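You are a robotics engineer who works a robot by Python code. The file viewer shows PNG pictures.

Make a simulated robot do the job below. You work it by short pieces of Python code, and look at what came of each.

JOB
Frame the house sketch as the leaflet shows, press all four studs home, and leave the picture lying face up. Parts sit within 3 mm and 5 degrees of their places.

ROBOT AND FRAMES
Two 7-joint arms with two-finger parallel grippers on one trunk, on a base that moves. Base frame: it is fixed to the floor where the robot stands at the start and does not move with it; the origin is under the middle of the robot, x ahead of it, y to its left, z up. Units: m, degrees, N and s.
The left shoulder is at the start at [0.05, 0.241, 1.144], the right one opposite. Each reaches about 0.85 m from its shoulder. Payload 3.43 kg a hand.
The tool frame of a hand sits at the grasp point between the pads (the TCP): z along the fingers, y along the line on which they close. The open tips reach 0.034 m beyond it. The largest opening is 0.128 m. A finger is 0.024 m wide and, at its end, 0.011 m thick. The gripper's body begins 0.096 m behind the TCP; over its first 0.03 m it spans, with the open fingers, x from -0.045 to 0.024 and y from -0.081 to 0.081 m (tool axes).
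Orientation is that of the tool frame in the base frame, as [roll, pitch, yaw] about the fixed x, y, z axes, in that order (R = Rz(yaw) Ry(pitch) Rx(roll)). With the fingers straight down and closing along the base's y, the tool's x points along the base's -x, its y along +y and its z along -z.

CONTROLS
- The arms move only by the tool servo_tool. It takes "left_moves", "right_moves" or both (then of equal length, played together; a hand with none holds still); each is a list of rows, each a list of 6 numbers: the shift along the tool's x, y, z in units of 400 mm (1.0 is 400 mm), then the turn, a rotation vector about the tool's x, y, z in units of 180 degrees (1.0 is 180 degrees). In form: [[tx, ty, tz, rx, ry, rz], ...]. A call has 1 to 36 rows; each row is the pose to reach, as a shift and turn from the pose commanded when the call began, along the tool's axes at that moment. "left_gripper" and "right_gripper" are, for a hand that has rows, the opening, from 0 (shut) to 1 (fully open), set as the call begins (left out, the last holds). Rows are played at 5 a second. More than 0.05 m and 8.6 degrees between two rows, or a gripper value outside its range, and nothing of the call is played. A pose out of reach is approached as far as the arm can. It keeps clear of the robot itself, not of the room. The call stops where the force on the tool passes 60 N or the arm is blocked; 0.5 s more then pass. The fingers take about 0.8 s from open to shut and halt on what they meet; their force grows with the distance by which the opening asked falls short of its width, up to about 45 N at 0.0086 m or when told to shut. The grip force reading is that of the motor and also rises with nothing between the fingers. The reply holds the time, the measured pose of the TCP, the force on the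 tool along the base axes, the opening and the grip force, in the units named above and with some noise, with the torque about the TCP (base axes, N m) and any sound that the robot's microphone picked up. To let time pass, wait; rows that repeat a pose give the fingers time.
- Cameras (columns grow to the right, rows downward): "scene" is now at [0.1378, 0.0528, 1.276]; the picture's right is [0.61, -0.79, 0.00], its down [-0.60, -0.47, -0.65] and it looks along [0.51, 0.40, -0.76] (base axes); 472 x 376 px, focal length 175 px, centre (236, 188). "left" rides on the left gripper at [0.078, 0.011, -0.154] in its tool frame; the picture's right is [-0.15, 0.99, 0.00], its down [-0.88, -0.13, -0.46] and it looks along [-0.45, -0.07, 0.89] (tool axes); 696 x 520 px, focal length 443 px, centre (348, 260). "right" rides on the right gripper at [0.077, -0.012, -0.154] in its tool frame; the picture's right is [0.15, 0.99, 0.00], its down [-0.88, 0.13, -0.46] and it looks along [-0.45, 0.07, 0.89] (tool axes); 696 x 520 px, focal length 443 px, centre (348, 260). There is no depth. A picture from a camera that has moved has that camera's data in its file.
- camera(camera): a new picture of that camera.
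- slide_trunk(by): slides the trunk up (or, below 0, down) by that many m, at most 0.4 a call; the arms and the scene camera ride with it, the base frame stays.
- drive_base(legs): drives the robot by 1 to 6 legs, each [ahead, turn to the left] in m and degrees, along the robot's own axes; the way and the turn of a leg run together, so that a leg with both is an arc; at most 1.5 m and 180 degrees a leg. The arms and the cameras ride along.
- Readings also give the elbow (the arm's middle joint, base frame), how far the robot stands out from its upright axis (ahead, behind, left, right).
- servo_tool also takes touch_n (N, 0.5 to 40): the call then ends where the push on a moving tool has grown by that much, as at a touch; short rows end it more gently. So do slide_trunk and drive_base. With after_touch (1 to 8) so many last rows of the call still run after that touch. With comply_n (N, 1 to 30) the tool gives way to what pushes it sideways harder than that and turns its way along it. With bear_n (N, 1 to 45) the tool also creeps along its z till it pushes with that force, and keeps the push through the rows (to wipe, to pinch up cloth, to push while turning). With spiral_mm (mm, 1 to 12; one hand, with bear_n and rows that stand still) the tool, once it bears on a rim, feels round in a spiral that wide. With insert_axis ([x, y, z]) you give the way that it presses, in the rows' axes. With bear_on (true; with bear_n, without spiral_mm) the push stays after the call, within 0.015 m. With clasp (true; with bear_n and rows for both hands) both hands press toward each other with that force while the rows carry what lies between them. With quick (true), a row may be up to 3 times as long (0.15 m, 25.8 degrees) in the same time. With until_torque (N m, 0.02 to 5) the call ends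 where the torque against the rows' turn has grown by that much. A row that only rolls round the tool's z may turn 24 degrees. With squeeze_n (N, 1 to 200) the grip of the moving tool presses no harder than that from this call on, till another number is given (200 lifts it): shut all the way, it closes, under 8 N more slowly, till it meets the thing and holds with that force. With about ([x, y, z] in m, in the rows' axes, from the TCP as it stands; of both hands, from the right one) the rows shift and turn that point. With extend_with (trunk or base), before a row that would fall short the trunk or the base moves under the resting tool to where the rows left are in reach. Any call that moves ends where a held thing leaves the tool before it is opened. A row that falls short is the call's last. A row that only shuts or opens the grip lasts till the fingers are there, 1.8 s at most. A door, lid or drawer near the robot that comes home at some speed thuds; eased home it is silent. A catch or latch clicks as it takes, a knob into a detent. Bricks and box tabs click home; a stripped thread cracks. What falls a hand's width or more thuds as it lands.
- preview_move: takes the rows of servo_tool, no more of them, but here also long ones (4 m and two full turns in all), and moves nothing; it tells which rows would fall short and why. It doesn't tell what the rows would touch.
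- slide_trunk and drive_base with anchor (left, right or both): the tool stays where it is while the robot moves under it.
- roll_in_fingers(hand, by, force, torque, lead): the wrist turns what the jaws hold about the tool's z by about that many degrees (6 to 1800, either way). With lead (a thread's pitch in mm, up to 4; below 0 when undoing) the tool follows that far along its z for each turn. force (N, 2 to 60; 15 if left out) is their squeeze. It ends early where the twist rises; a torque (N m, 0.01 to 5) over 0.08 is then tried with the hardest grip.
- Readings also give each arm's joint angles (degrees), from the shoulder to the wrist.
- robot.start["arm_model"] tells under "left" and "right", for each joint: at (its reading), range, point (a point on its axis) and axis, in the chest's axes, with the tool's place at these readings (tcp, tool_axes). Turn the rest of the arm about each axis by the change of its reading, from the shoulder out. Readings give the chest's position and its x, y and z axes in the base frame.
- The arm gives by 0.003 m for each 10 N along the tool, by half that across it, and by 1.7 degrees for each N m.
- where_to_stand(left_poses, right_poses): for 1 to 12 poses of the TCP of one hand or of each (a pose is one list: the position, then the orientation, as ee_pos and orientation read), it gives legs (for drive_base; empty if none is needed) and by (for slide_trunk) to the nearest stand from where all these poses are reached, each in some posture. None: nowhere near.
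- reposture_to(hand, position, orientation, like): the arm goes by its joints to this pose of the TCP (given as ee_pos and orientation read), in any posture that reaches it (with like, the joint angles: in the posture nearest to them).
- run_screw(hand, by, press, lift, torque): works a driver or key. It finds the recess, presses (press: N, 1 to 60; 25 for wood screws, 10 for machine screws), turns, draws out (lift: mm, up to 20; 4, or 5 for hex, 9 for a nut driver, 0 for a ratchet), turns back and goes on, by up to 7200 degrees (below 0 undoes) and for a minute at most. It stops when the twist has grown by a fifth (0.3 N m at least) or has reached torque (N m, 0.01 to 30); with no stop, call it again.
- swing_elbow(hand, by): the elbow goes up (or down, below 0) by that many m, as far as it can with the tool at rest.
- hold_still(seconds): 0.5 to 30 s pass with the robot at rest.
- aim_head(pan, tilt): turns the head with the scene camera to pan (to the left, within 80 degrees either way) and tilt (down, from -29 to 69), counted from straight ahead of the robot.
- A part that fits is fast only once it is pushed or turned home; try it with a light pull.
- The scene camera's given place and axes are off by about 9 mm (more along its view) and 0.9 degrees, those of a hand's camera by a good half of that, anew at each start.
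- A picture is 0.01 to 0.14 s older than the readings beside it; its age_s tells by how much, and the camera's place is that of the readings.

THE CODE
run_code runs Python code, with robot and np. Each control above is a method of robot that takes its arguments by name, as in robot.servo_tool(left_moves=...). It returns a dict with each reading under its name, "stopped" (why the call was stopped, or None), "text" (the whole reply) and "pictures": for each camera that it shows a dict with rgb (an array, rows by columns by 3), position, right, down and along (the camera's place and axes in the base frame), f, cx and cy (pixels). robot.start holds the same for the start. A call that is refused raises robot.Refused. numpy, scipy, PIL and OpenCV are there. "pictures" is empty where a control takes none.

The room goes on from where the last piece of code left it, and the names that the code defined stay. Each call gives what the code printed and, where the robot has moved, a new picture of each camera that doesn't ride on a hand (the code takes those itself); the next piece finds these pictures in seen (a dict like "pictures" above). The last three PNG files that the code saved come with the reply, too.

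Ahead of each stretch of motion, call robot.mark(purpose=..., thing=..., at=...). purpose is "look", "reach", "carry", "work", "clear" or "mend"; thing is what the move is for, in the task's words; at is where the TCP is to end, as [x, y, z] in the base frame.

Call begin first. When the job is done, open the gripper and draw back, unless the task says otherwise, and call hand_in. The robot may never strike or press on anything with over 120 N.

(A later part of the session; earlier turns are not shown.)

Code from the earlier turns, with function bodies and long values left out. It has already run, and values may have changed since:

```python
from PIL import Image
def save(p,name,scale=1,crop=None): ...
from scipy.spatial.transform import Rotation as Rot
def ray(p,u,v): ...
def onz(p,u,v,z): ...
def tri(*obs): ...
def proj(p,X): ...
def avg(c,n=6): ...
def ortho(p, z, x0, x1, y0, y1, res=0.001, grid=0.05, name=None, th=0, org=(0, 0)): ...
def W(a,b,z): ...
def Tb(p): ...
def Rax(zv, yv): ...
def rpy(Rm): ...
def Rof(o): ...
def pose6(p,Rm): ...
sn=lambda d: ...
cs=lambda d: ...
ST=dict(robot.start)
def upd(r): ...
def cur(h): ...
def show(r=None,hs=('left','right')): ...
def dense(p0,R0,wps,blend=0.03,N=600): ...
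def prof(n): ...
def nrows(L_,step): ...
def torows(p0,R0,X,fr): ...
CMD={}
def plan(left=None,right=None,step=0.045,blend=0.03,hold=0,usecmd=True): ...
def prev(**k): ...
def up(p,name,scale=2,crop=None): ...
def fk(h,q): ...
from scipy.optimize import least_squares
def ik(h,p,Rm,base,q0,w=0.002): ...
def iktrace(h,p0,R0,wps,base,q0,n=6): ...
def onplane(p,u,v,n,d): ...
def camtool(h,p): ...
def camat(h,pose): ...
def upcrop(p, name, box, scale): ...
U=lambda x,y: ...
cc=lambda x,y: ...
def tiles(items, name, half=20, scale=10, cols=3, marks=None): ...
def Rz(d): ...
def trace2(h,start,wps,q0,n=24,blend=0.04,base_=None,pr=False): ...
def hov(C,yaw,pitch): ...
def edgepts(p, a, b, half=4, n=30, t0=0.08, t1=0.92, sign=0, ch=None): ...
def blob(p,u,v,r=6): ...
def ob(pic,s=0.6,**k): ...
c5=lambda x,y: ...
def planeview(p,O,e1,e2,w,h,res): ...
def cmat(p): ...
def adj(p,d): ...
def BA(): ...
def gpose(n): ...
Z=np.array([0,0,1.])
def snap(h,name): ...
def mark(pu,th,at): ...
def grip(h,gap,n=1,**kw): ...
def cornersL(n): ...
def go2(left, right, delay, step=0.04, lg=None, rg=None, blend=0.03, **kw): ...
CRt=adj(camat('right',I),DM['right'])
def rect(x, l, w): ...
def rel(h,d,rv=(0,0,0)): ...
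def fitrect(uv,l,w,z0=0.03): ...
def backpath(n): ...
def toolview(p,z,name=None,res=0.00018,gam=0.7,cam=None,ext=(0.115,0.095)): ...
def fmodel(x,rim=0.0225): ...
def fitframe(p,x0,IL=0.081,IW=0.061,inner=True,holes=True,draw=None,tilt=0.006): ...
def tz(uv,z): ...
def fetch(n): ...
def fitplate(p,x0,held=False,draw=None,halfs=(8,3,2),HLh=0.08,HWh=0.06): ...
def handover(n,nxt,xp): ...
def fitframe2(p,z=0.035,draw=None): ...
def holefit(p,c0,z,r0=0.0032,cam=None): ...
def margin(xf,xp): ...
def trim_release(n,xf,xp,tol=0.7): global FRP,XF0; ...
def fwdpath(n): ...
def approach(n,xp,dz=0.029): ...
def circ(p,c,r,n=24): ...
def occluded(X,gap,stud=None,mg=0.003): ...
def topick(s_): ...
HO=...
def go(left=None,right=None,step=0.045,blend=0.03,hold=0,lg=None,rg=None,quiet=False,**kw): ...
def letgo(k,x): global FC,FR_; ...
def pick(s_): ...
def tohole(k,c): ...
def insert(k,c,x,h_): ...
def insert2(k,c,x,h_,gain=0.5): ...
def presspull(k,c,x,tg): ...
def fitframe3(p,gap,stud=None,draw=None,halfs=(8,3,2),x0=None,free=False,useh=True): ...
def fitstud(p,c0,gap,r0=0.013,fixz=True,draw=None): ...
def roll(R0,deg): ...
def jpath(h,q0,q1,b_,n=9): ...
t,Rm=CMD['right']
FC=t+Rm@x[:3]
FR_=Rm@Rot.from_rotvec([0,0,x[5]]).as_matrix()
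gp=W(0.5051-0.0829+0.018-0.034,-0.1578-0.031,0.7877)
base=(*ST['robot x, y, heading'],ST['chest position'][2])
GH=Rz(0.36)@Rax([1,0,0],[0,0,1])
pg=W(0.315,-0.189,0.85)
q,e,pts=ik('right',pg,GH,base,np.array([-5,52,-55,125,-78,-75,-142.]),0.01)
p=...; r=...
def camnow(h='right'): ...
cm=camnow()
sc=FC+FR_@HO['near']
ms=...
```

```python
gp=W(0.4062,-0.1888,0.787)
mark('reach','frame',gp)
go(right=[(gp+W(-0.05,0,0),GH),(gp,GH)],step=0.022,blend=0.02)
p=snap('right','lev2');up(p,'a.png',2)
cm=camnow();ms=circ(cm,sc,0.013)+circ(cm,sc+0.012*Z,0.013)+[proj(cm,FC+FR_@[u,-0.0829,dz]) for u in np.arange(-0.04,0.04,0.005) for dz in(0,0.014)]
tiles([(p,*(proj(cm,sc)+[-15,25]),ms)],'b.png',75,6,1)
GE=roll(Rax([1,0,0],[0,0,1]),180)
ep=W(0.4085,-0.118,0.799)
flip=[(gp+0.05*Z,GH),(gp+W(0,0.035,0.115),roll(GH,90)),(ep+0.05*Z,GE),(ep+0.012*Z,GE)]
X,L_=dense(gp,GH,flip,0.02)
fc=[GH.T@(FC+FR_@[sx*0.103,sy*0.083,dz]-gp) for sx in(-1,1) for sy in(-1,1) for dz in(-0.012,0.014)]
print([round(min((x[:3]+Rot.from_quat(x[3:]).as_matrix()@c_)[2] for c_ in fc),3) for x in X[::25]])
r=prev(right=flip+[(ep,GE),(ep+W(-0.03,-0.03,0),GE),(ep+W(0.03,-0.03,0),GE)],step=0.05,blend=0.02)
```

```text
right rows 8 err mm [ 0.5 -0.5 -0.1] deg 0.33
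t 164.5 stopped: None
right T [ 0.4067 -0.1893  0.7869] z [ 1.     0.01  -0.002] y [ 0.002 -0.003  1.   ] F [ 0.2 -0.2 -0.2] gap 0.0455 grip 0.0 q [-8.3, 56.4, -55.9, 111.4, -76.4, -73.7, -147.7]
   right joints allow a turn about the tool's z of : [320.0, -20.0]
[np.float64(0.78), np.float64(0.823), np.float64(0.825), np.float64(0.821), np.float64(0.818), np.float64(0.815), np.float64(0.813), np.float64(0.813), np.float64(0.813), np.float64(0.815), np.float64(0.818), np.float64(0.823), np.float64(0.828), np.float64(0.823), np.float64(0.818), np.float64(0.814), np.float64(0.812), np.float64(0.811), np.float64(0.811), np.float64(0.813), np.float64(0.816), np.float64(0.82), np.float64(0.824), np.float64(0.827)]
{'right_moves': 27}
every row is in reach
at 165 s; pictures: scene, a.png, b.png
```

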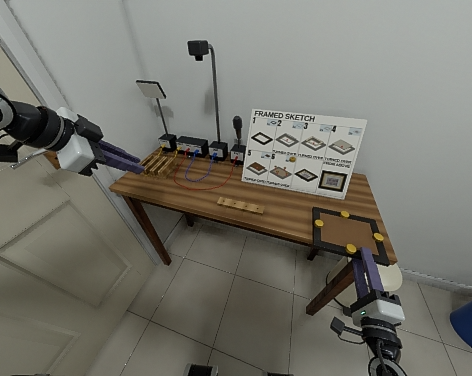

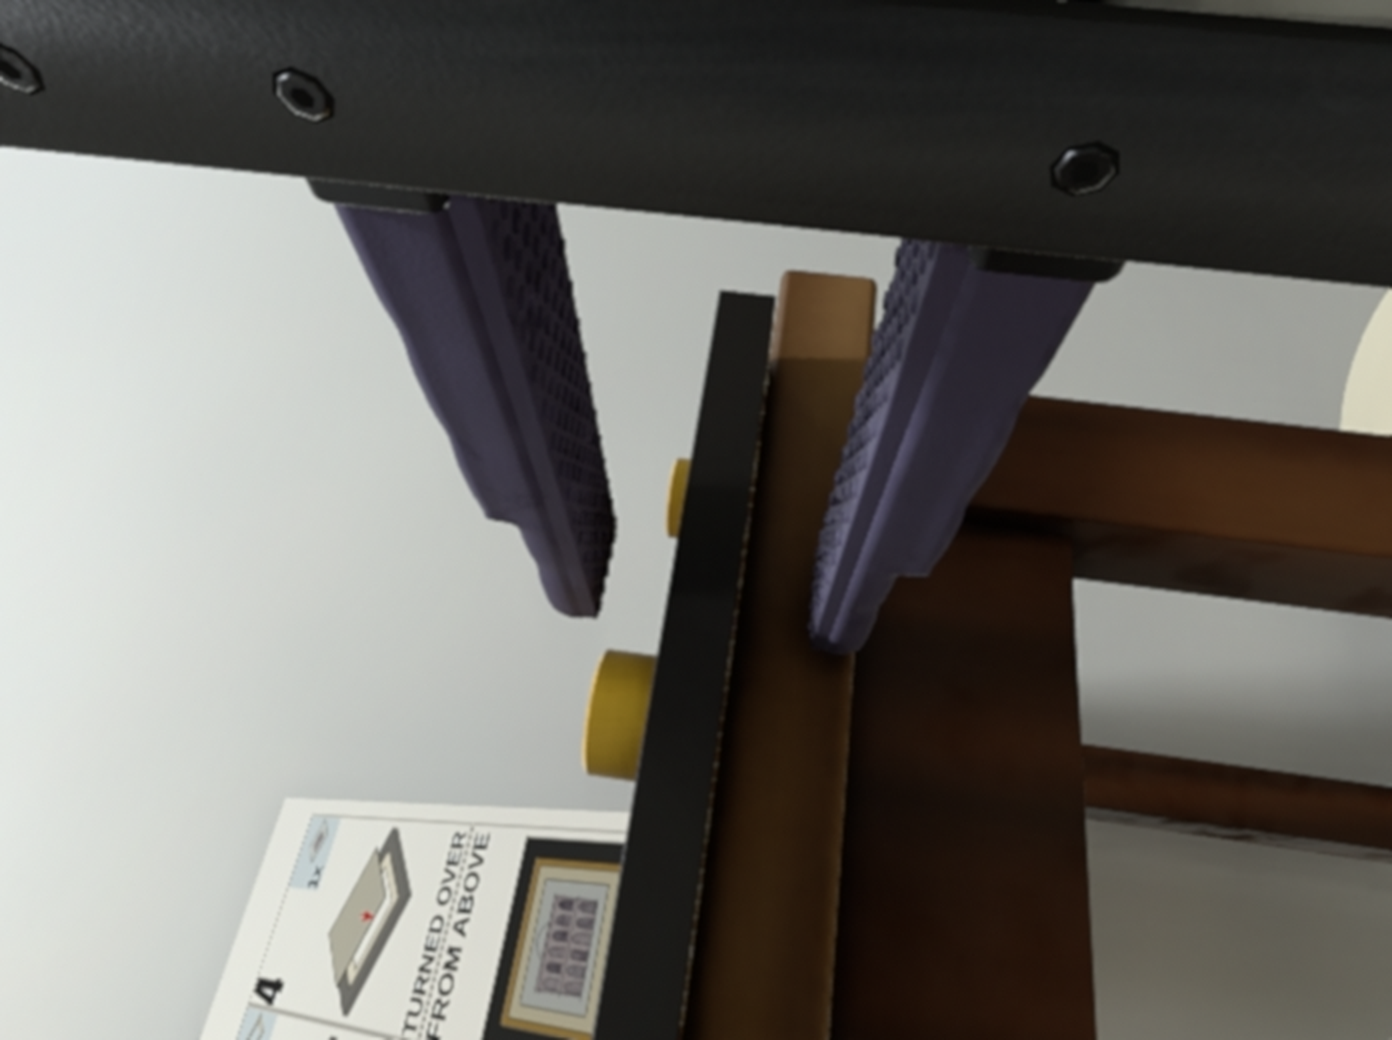

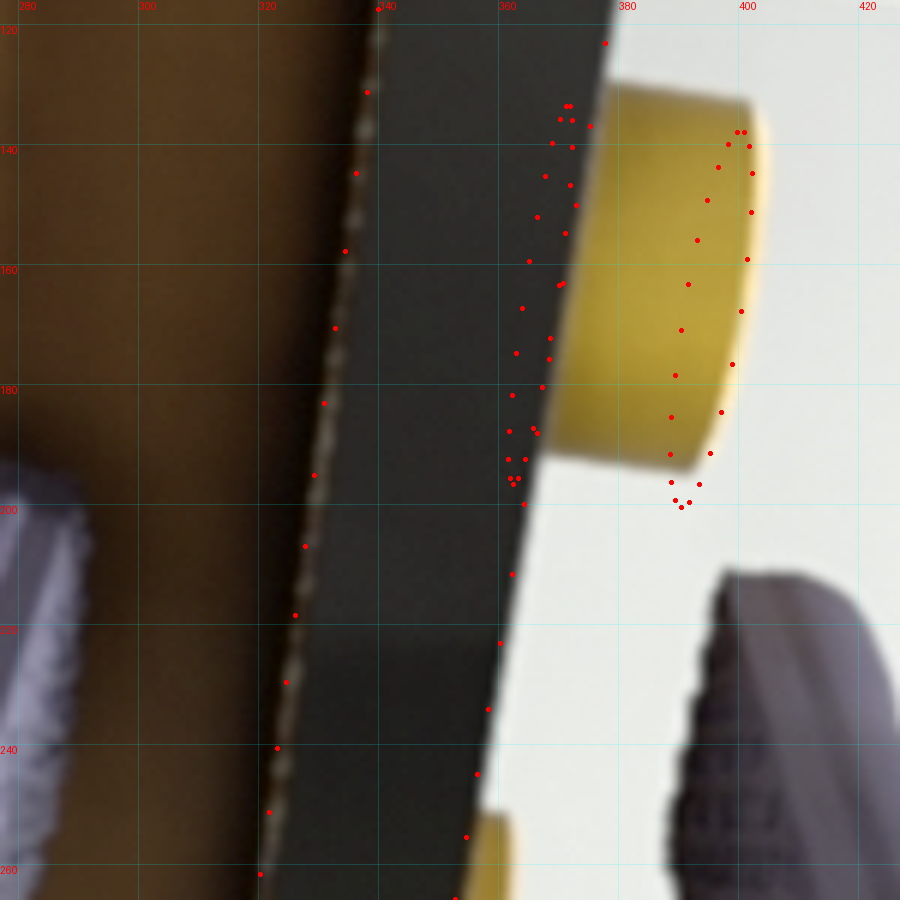

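```python
def f(d):
    q=dict(cm);q['position']=cm['position']+W(*d)
    return np.concatenate([proj(q,FC+FR_@[-0.1029,-0.0829,0])-U(720,291),proj(q,FC+FR_@[-0.1029,-0.0829,0.014])-U(775,297),proj(q,sc+0.012*Z)-[396.3,163.7]])
s=least_squares(f,[0,0,0]);print(s.x*1000,s.fun)
q=dict(cm);q['position']=cm['position']+W(*s.x);print(Tb(onplane(q,*U(830,274),[0,1,0],-0.2924)))
```

```text
[ 0.3922 -2.454  -0.6847] [-0.5237 -0.3576 -1.4925 -0.4538  1.7176  0.6906]
[ 0.4462 -0.2924  0.7664]
at 165 s; pictures: none, as the robot has not moved
```

```python
grip('right',0)
ep=W(0.4105,-0.118,0.799)
flip=[(gp+0.05*Z,GH),(gp+W(0,0.035,0.115),roll(GH,90)),(ep+0.05*Z,GE),(ep+0.014*Z,GE)]
if 0.011<ST['right_finger_gap']<0.015:
    mark('carry','framed picture',ep)
    go(right=flip,step=0.04,blend=0.02)
    p=snap('right','fl');up(p,'a.png',2);S5=avg('scene',3);save(S5,'b.png',7,(280,170,430,300));print(ST['right_ft_torque'])
```

```text
t 165.7 stopped: None
right T [ 0.4067 -0.1892  0.7874] z [ 1.     0.007 -0.002] y [ 0.002 -0.003  1.   ] F [-0.1  0.1  0.3] gap 0.0132 grip 45.3 q [-8.3, 56.2, -55.8, 111.5, -76.2, -73.9, -148.1]
   left_mean force : [0.05, -0.01, 0.08]
   right_mean force : [0.23, -0.25, 0.61]
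   right joints allow a turn about the tool's z of : [320.0, -20.0]
right rows 30 err mm [ 1.1 -0.7 -1.1] deg 0.14
t 172.7 stopped: None
right T [ 0.4116 -0.1187  0.8119] z [ 1.    -0.    -0.002] y [-0.002 -0.002 -1.   ] F [-1.2 -0.  -2.5] gap 0.0132 grip 45.1 q [-15.4, 38.6, -41.2, 115.4, -79.9, -62.7, 13.8]
   right joints allow a turn about the tool's z of : [160.0, -190.0]
[0.01, 0.29, -0.02]
at 173 s; pictures: scene, a.png, b.png
```

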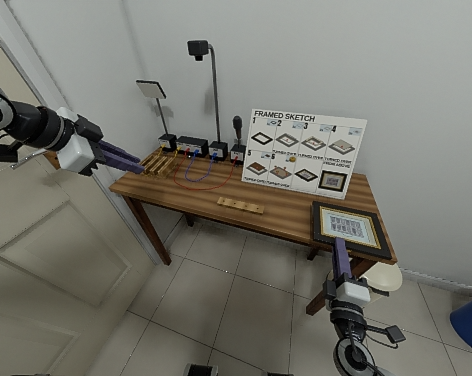

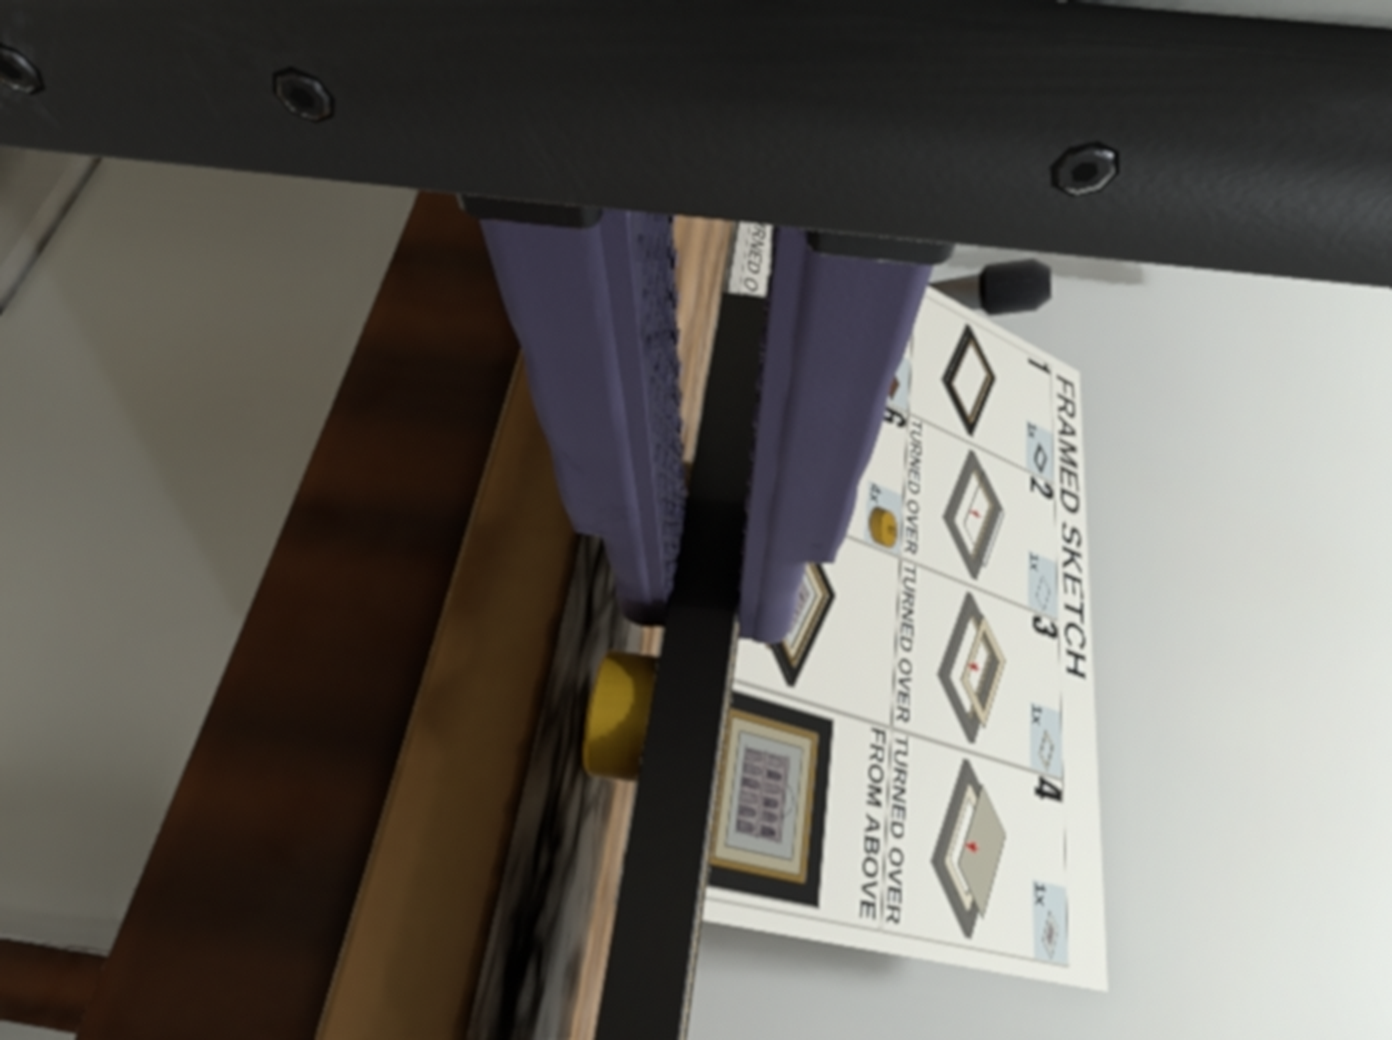

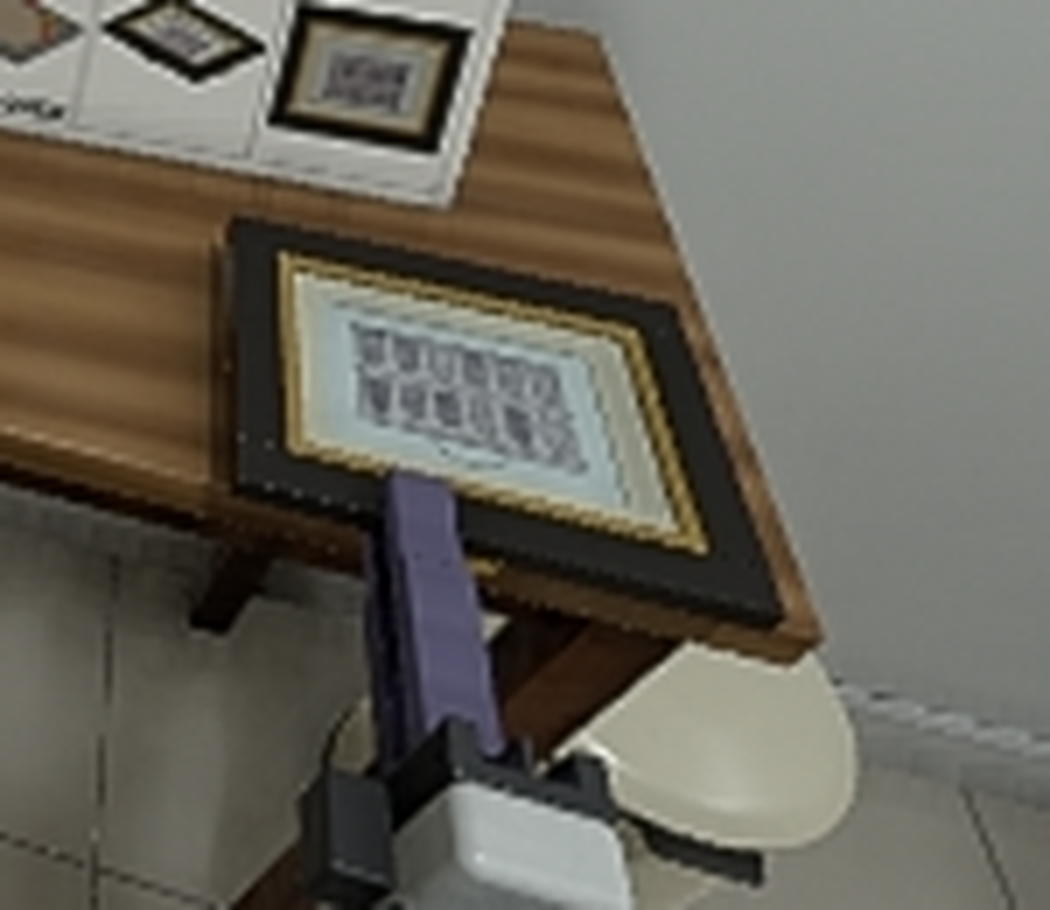

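```python
zb=Tb(onplane(q,*U(840,850),[1,0,0],0.449))[2];cm=camnow()
print('table underside',zb,[Tb(onz(cm,*U(*uv),zb)) for uv in[(316,1038),(520,345)]])
ep=W(0.4085,-0.118,0.7975);mark('carry','framed picture',ep)
r=go(right=[(ep+0.008*Z,GE),(ep,GE)],step=0.005,blend=0.002,touch_n=4)
p=snap('right','dn');up(p,'a.png',2);print(ST['right_ft_torque'])
```

```text
table underside 0.7520825526181064 [array([ 0.4514, -0.2169,  0.7521]), array([ 0.4497, -0.0531,  0.7521])]
right rows 5 err mm [ 0.6 -1.6  0.9] deg 0.25
t 174.1 stopped: None
right T [ 0.4091 -0.1196  0.7984] z [1.    0.002 0.003] y [ 0.003 -0.002 -1.   ] F [-0.9 -0.3 -1.6] gap 0.0132 grip 45.3 q [-15.3, 37.9, -41.9, 112.4, -82.3, -62.7, 16.9]
   right joints allow a turn about the tool's z of : [150.0, -190.0]
[0.07, 0.2, -0.03]
at 174 s; pictures: scene, a.png
```

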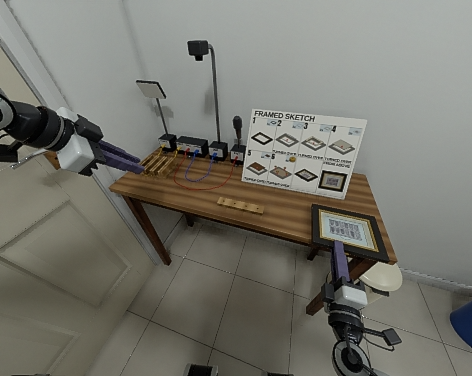

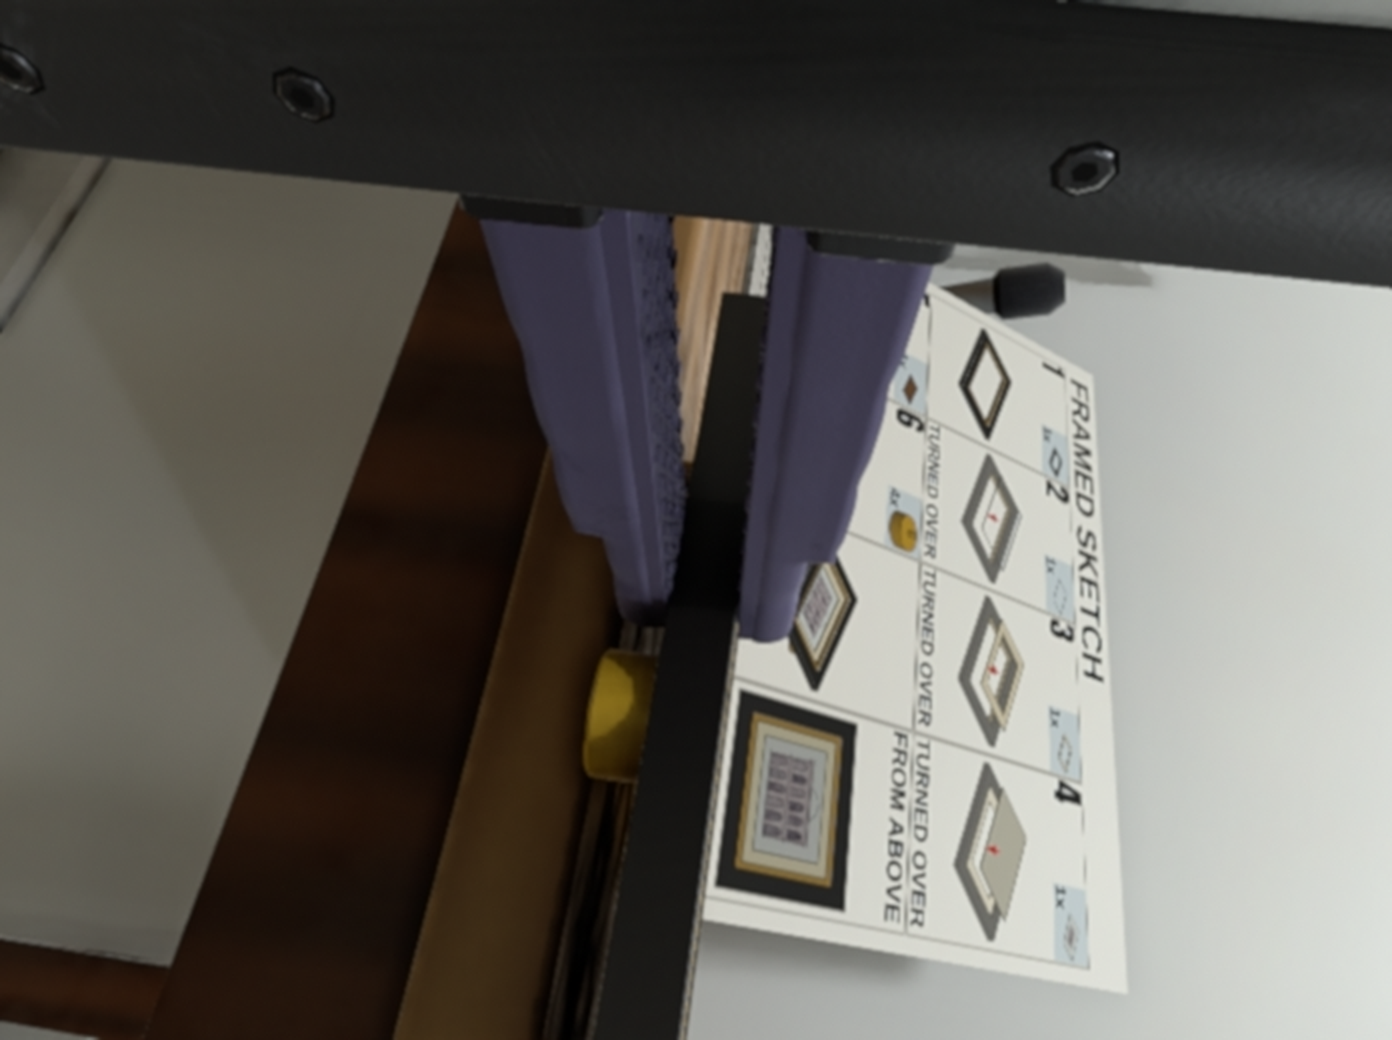

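```python
mark('clear','framed picture',ep+W(-0.028,0,0))
grip('right',0.028)
b1=ep+W(-0.028,0,0.002)
go(right=[(b1,GE)],step=0.016)
p=snap('right','rel');up(p,'a.png',2);S6=avg('scene',3);save(S6,'b.png',7,(280,170,430,300))
```

```text
t 175.3 stopped: None
right T [ 0.4085 -0.1182  0.7978] z [1.    0.002 0.002] y [ 0.002  0.002 -1.   ] F [0.5 0.8 0. ] gap 0.0285 grip 0.0 q [-15.3, 37.8, -41.9, 112.2, -82.3, -62.7, 17.0]
   left_mean force : [0.03, -0.02, 0.17]
   right_mean force : [-0.17, -0.18, -0.41]
   right joints allow a turn about the tool's z of : [150.0, -190.0]
right rows 2 err mm [-0.5 -0.3  0.6] deg 0.17
t 176.1 stopped: None
right T [ 0.38   -0.1183  0.8001] z [1.    0.002 0.002] y [ 0.002  0.002 -1.   ] F [ 0.3 -0.2  0.5] gap 0.0285 grip 0.0 q [-19.2, 38.4, -43.1, 115.0, -85.3, -65.3, 17.3]
   right joints allow a turn about the tool's z of : [150.0, -190.0]
at 176 s; pictures: scene, a.png, b.png
```

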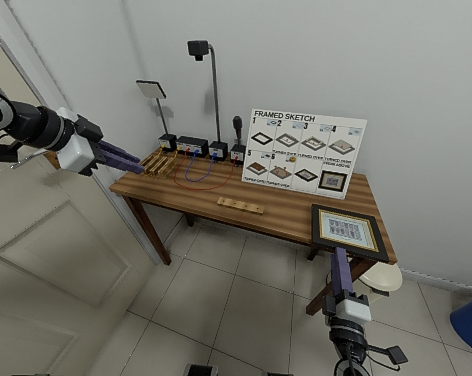

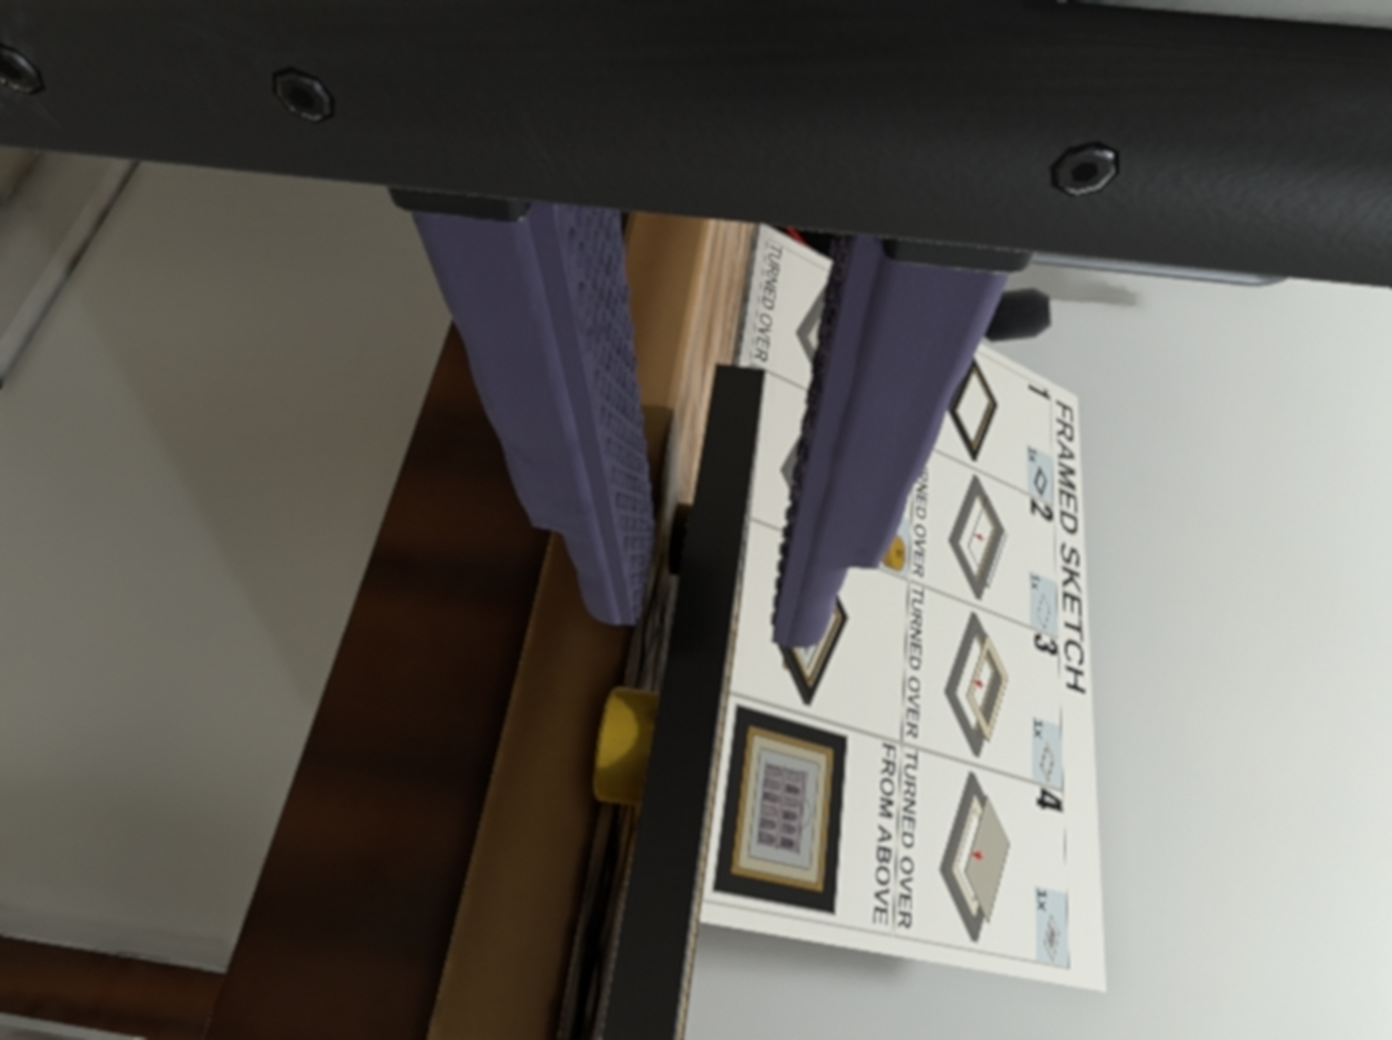

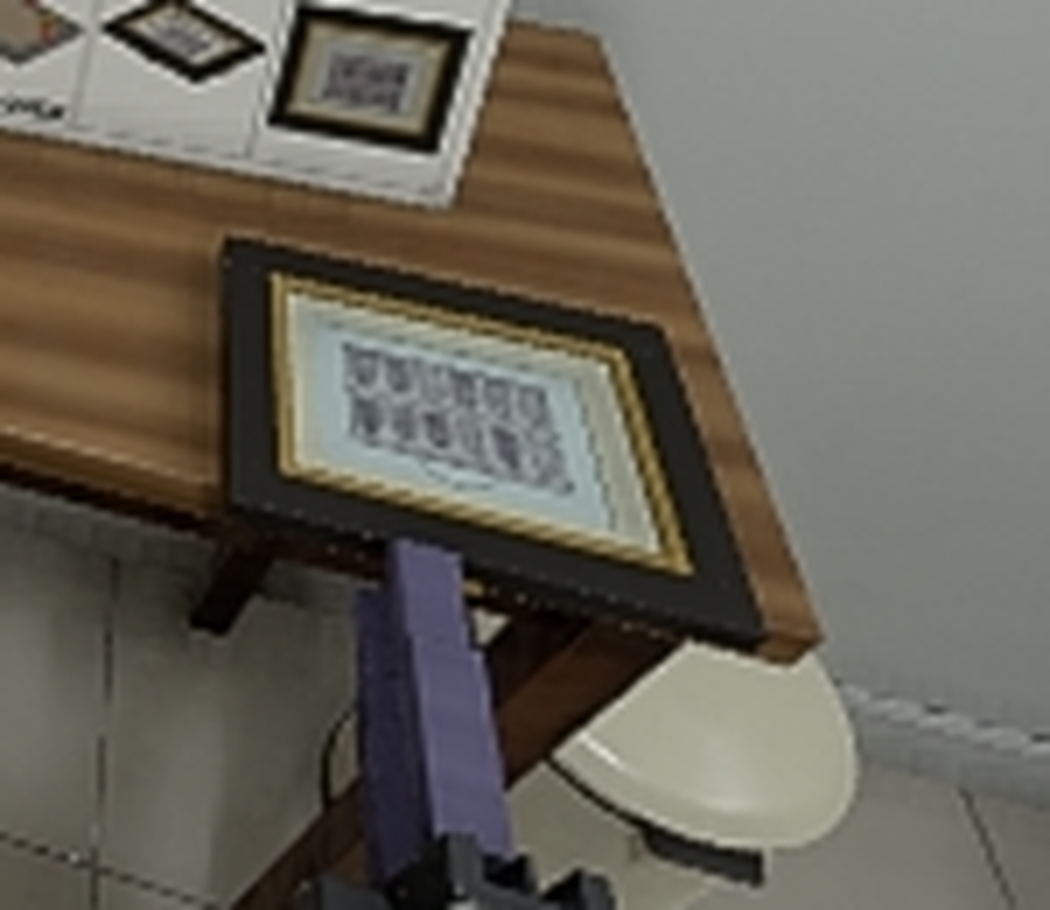

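```python
e1_=W(0.434,-0.1515,0.8005);mark('work','framed picture',e1_)
r=go(right=[(W(0.3815,-0.1515,0.8005),GE),(e1_,GE)],step=0.011,blend=0.006,rg=0)
if r['stopped'] is None:
    e2=W(0.34,-0.16,0.87);mark('clear','framed picture',e2)
    go(right=[(W(0.39,-0.155,0.825),GE)],step=0.03,quiet=True)
    r=upd(robot.servo_tool(**plan(right=[(e2,GE)],left=[cur('left')],step=0.03),right_gripper=1.0,left_gripper=1.0,squeeze_n=200));CMD['right']=(e2,GE);show(r)
p=snap('right','end');Image.fromarray(p['rgb']).resize((1392,1040),Image.LANCZOS).rotate(-90,expand=True).save('a.png')
S7=avg('scene',4);save(S7,'b.png',7,(280,170,430,300));save(S7,'c.png',3)
```

```text
right rows 10 err mm [-0.2 -0.2 -1.5] deg 0.1
t 178.4 stopped: None
right T [ 0.4338 -0.1517  0.799 ] z [ 1.    -0.002  0.   ] y [ 0. -0. -1.] F [ 0.5 -0.2  0.4] gap 0.0 grip 31.3 q [-15.2, 42.5, -38.0, 111.5, -79.1, -59.8, 20.8]
   right joints allow a turn about the tool's z of : [150.0, -200.0]
t 180.8 stopped: None
left T [0.3581 0.4658 1.0317] z [ 0.623 -0.092 -0.777] y [0.549 0.758 0.351] F [-0.7 -0.1  0.2] gap 0.128 grip 0.1 q [72.0, 76.4, -55.1, 117.4, 82.1, -70.4, -15.0]
right T [ 0.3396 -0.1604  0.8711] z [ 1.     0.002 -0.005] y [-0.005  0.003 -1.   ] F [-0.1  0.  -0.3] gap 0.1278 grip 0.0 q [-31.9, 51.8, -38.3, 133.5, -82.9, -71.4, 14.7]
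   left joints allow a turn about the tool's z of : [150.0, -180.0]
   right joints allow a turn about the tool's z of : [150.0, -190.0]
at 181 s; pictures: scene, a.png, b.png, c.png
```

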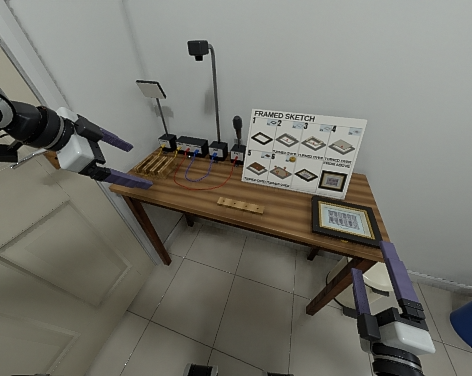

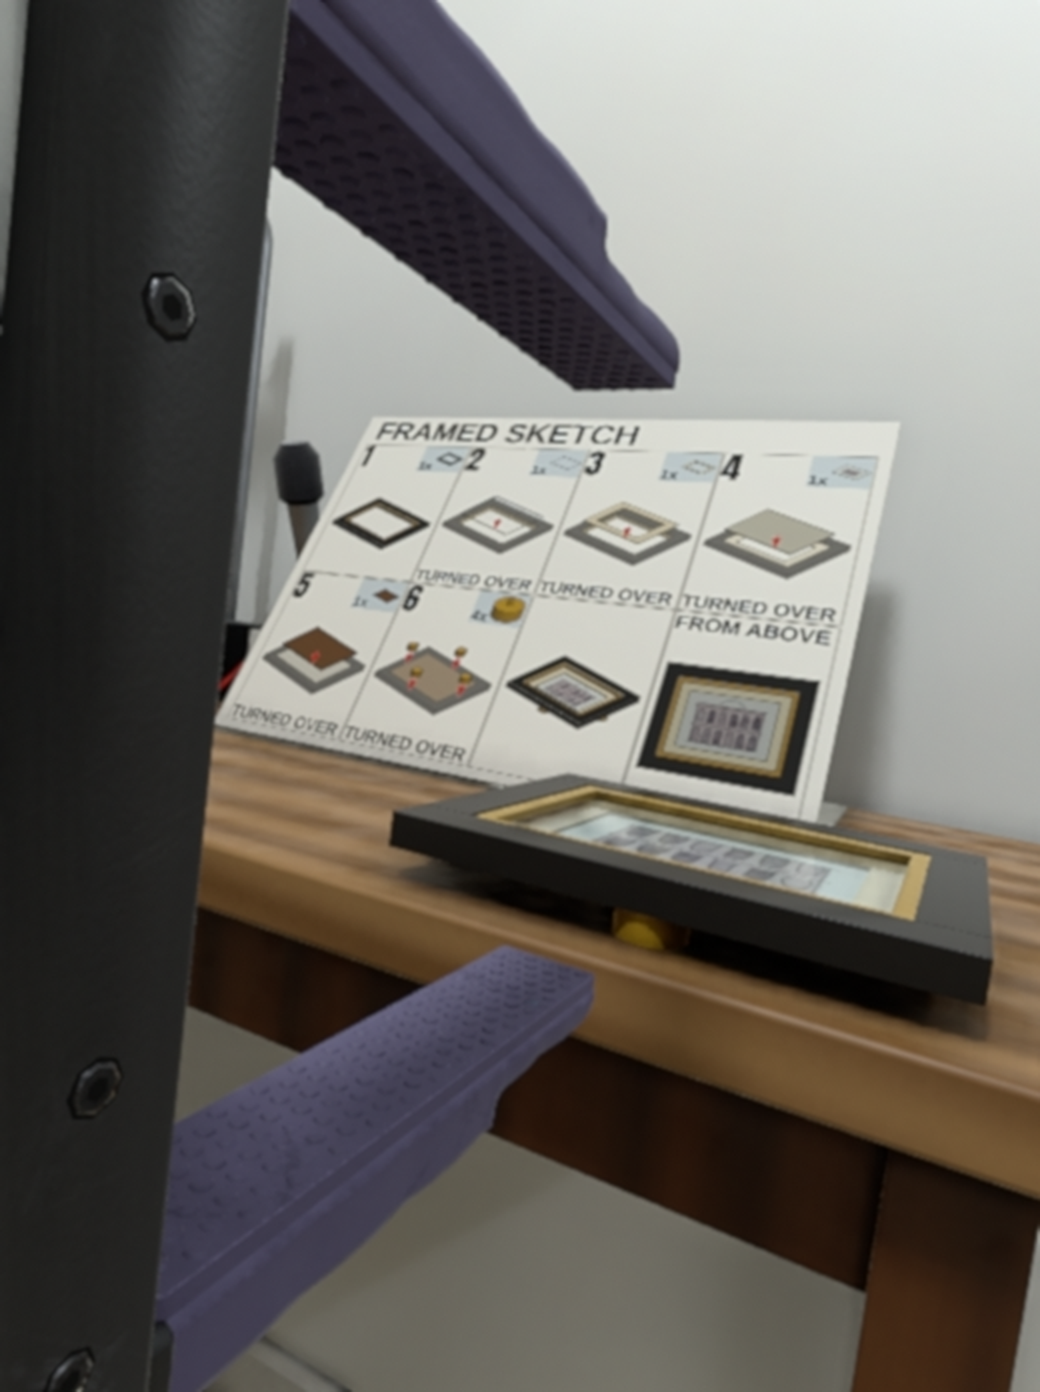

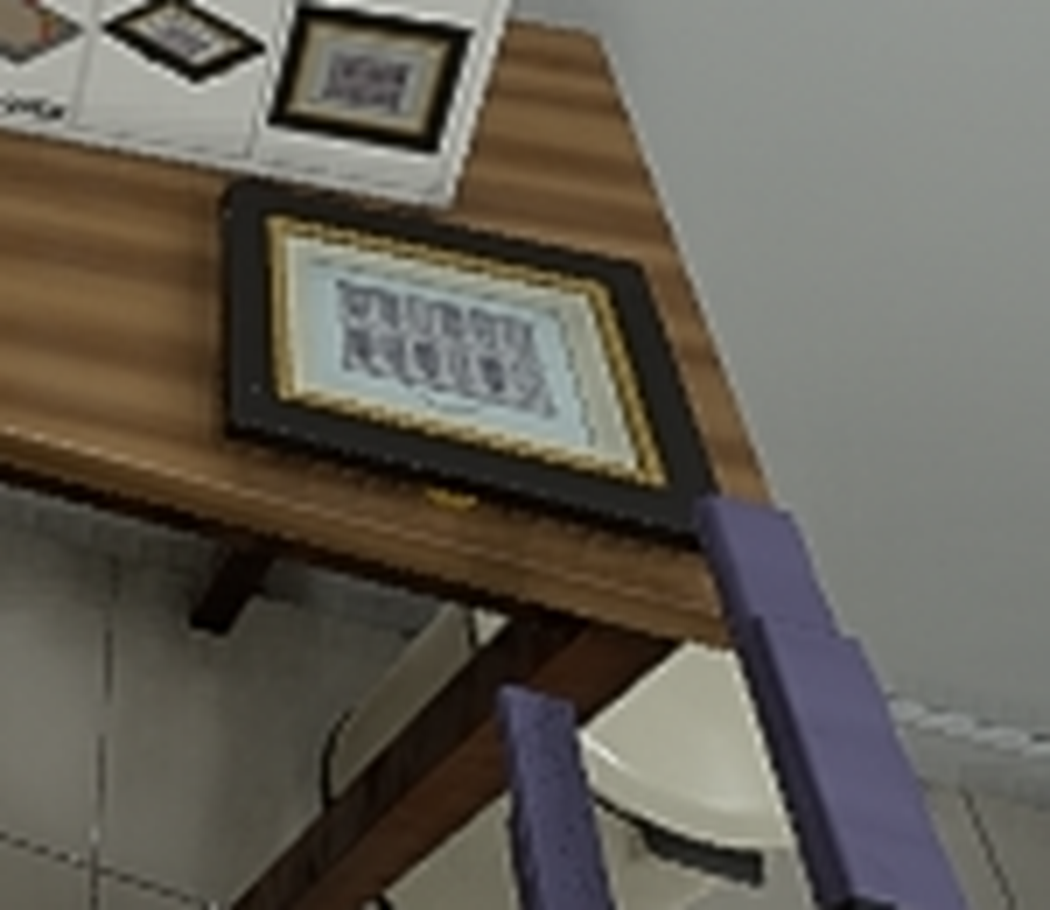

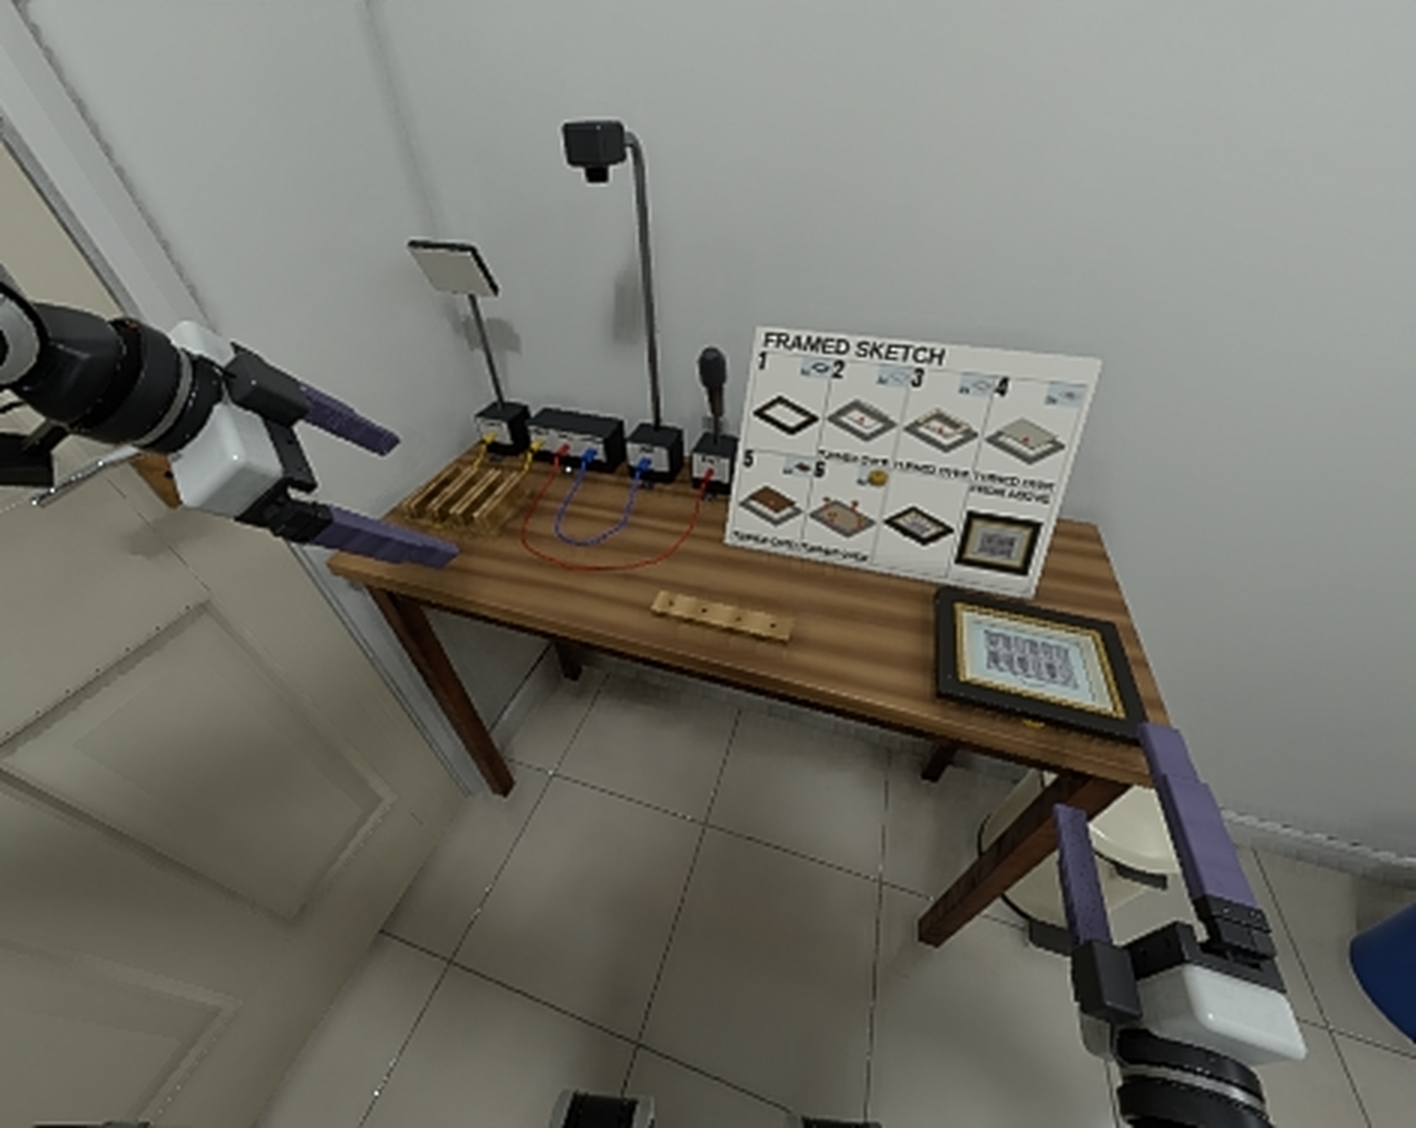

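Request:
hand_in()

```text
Handed in.
```

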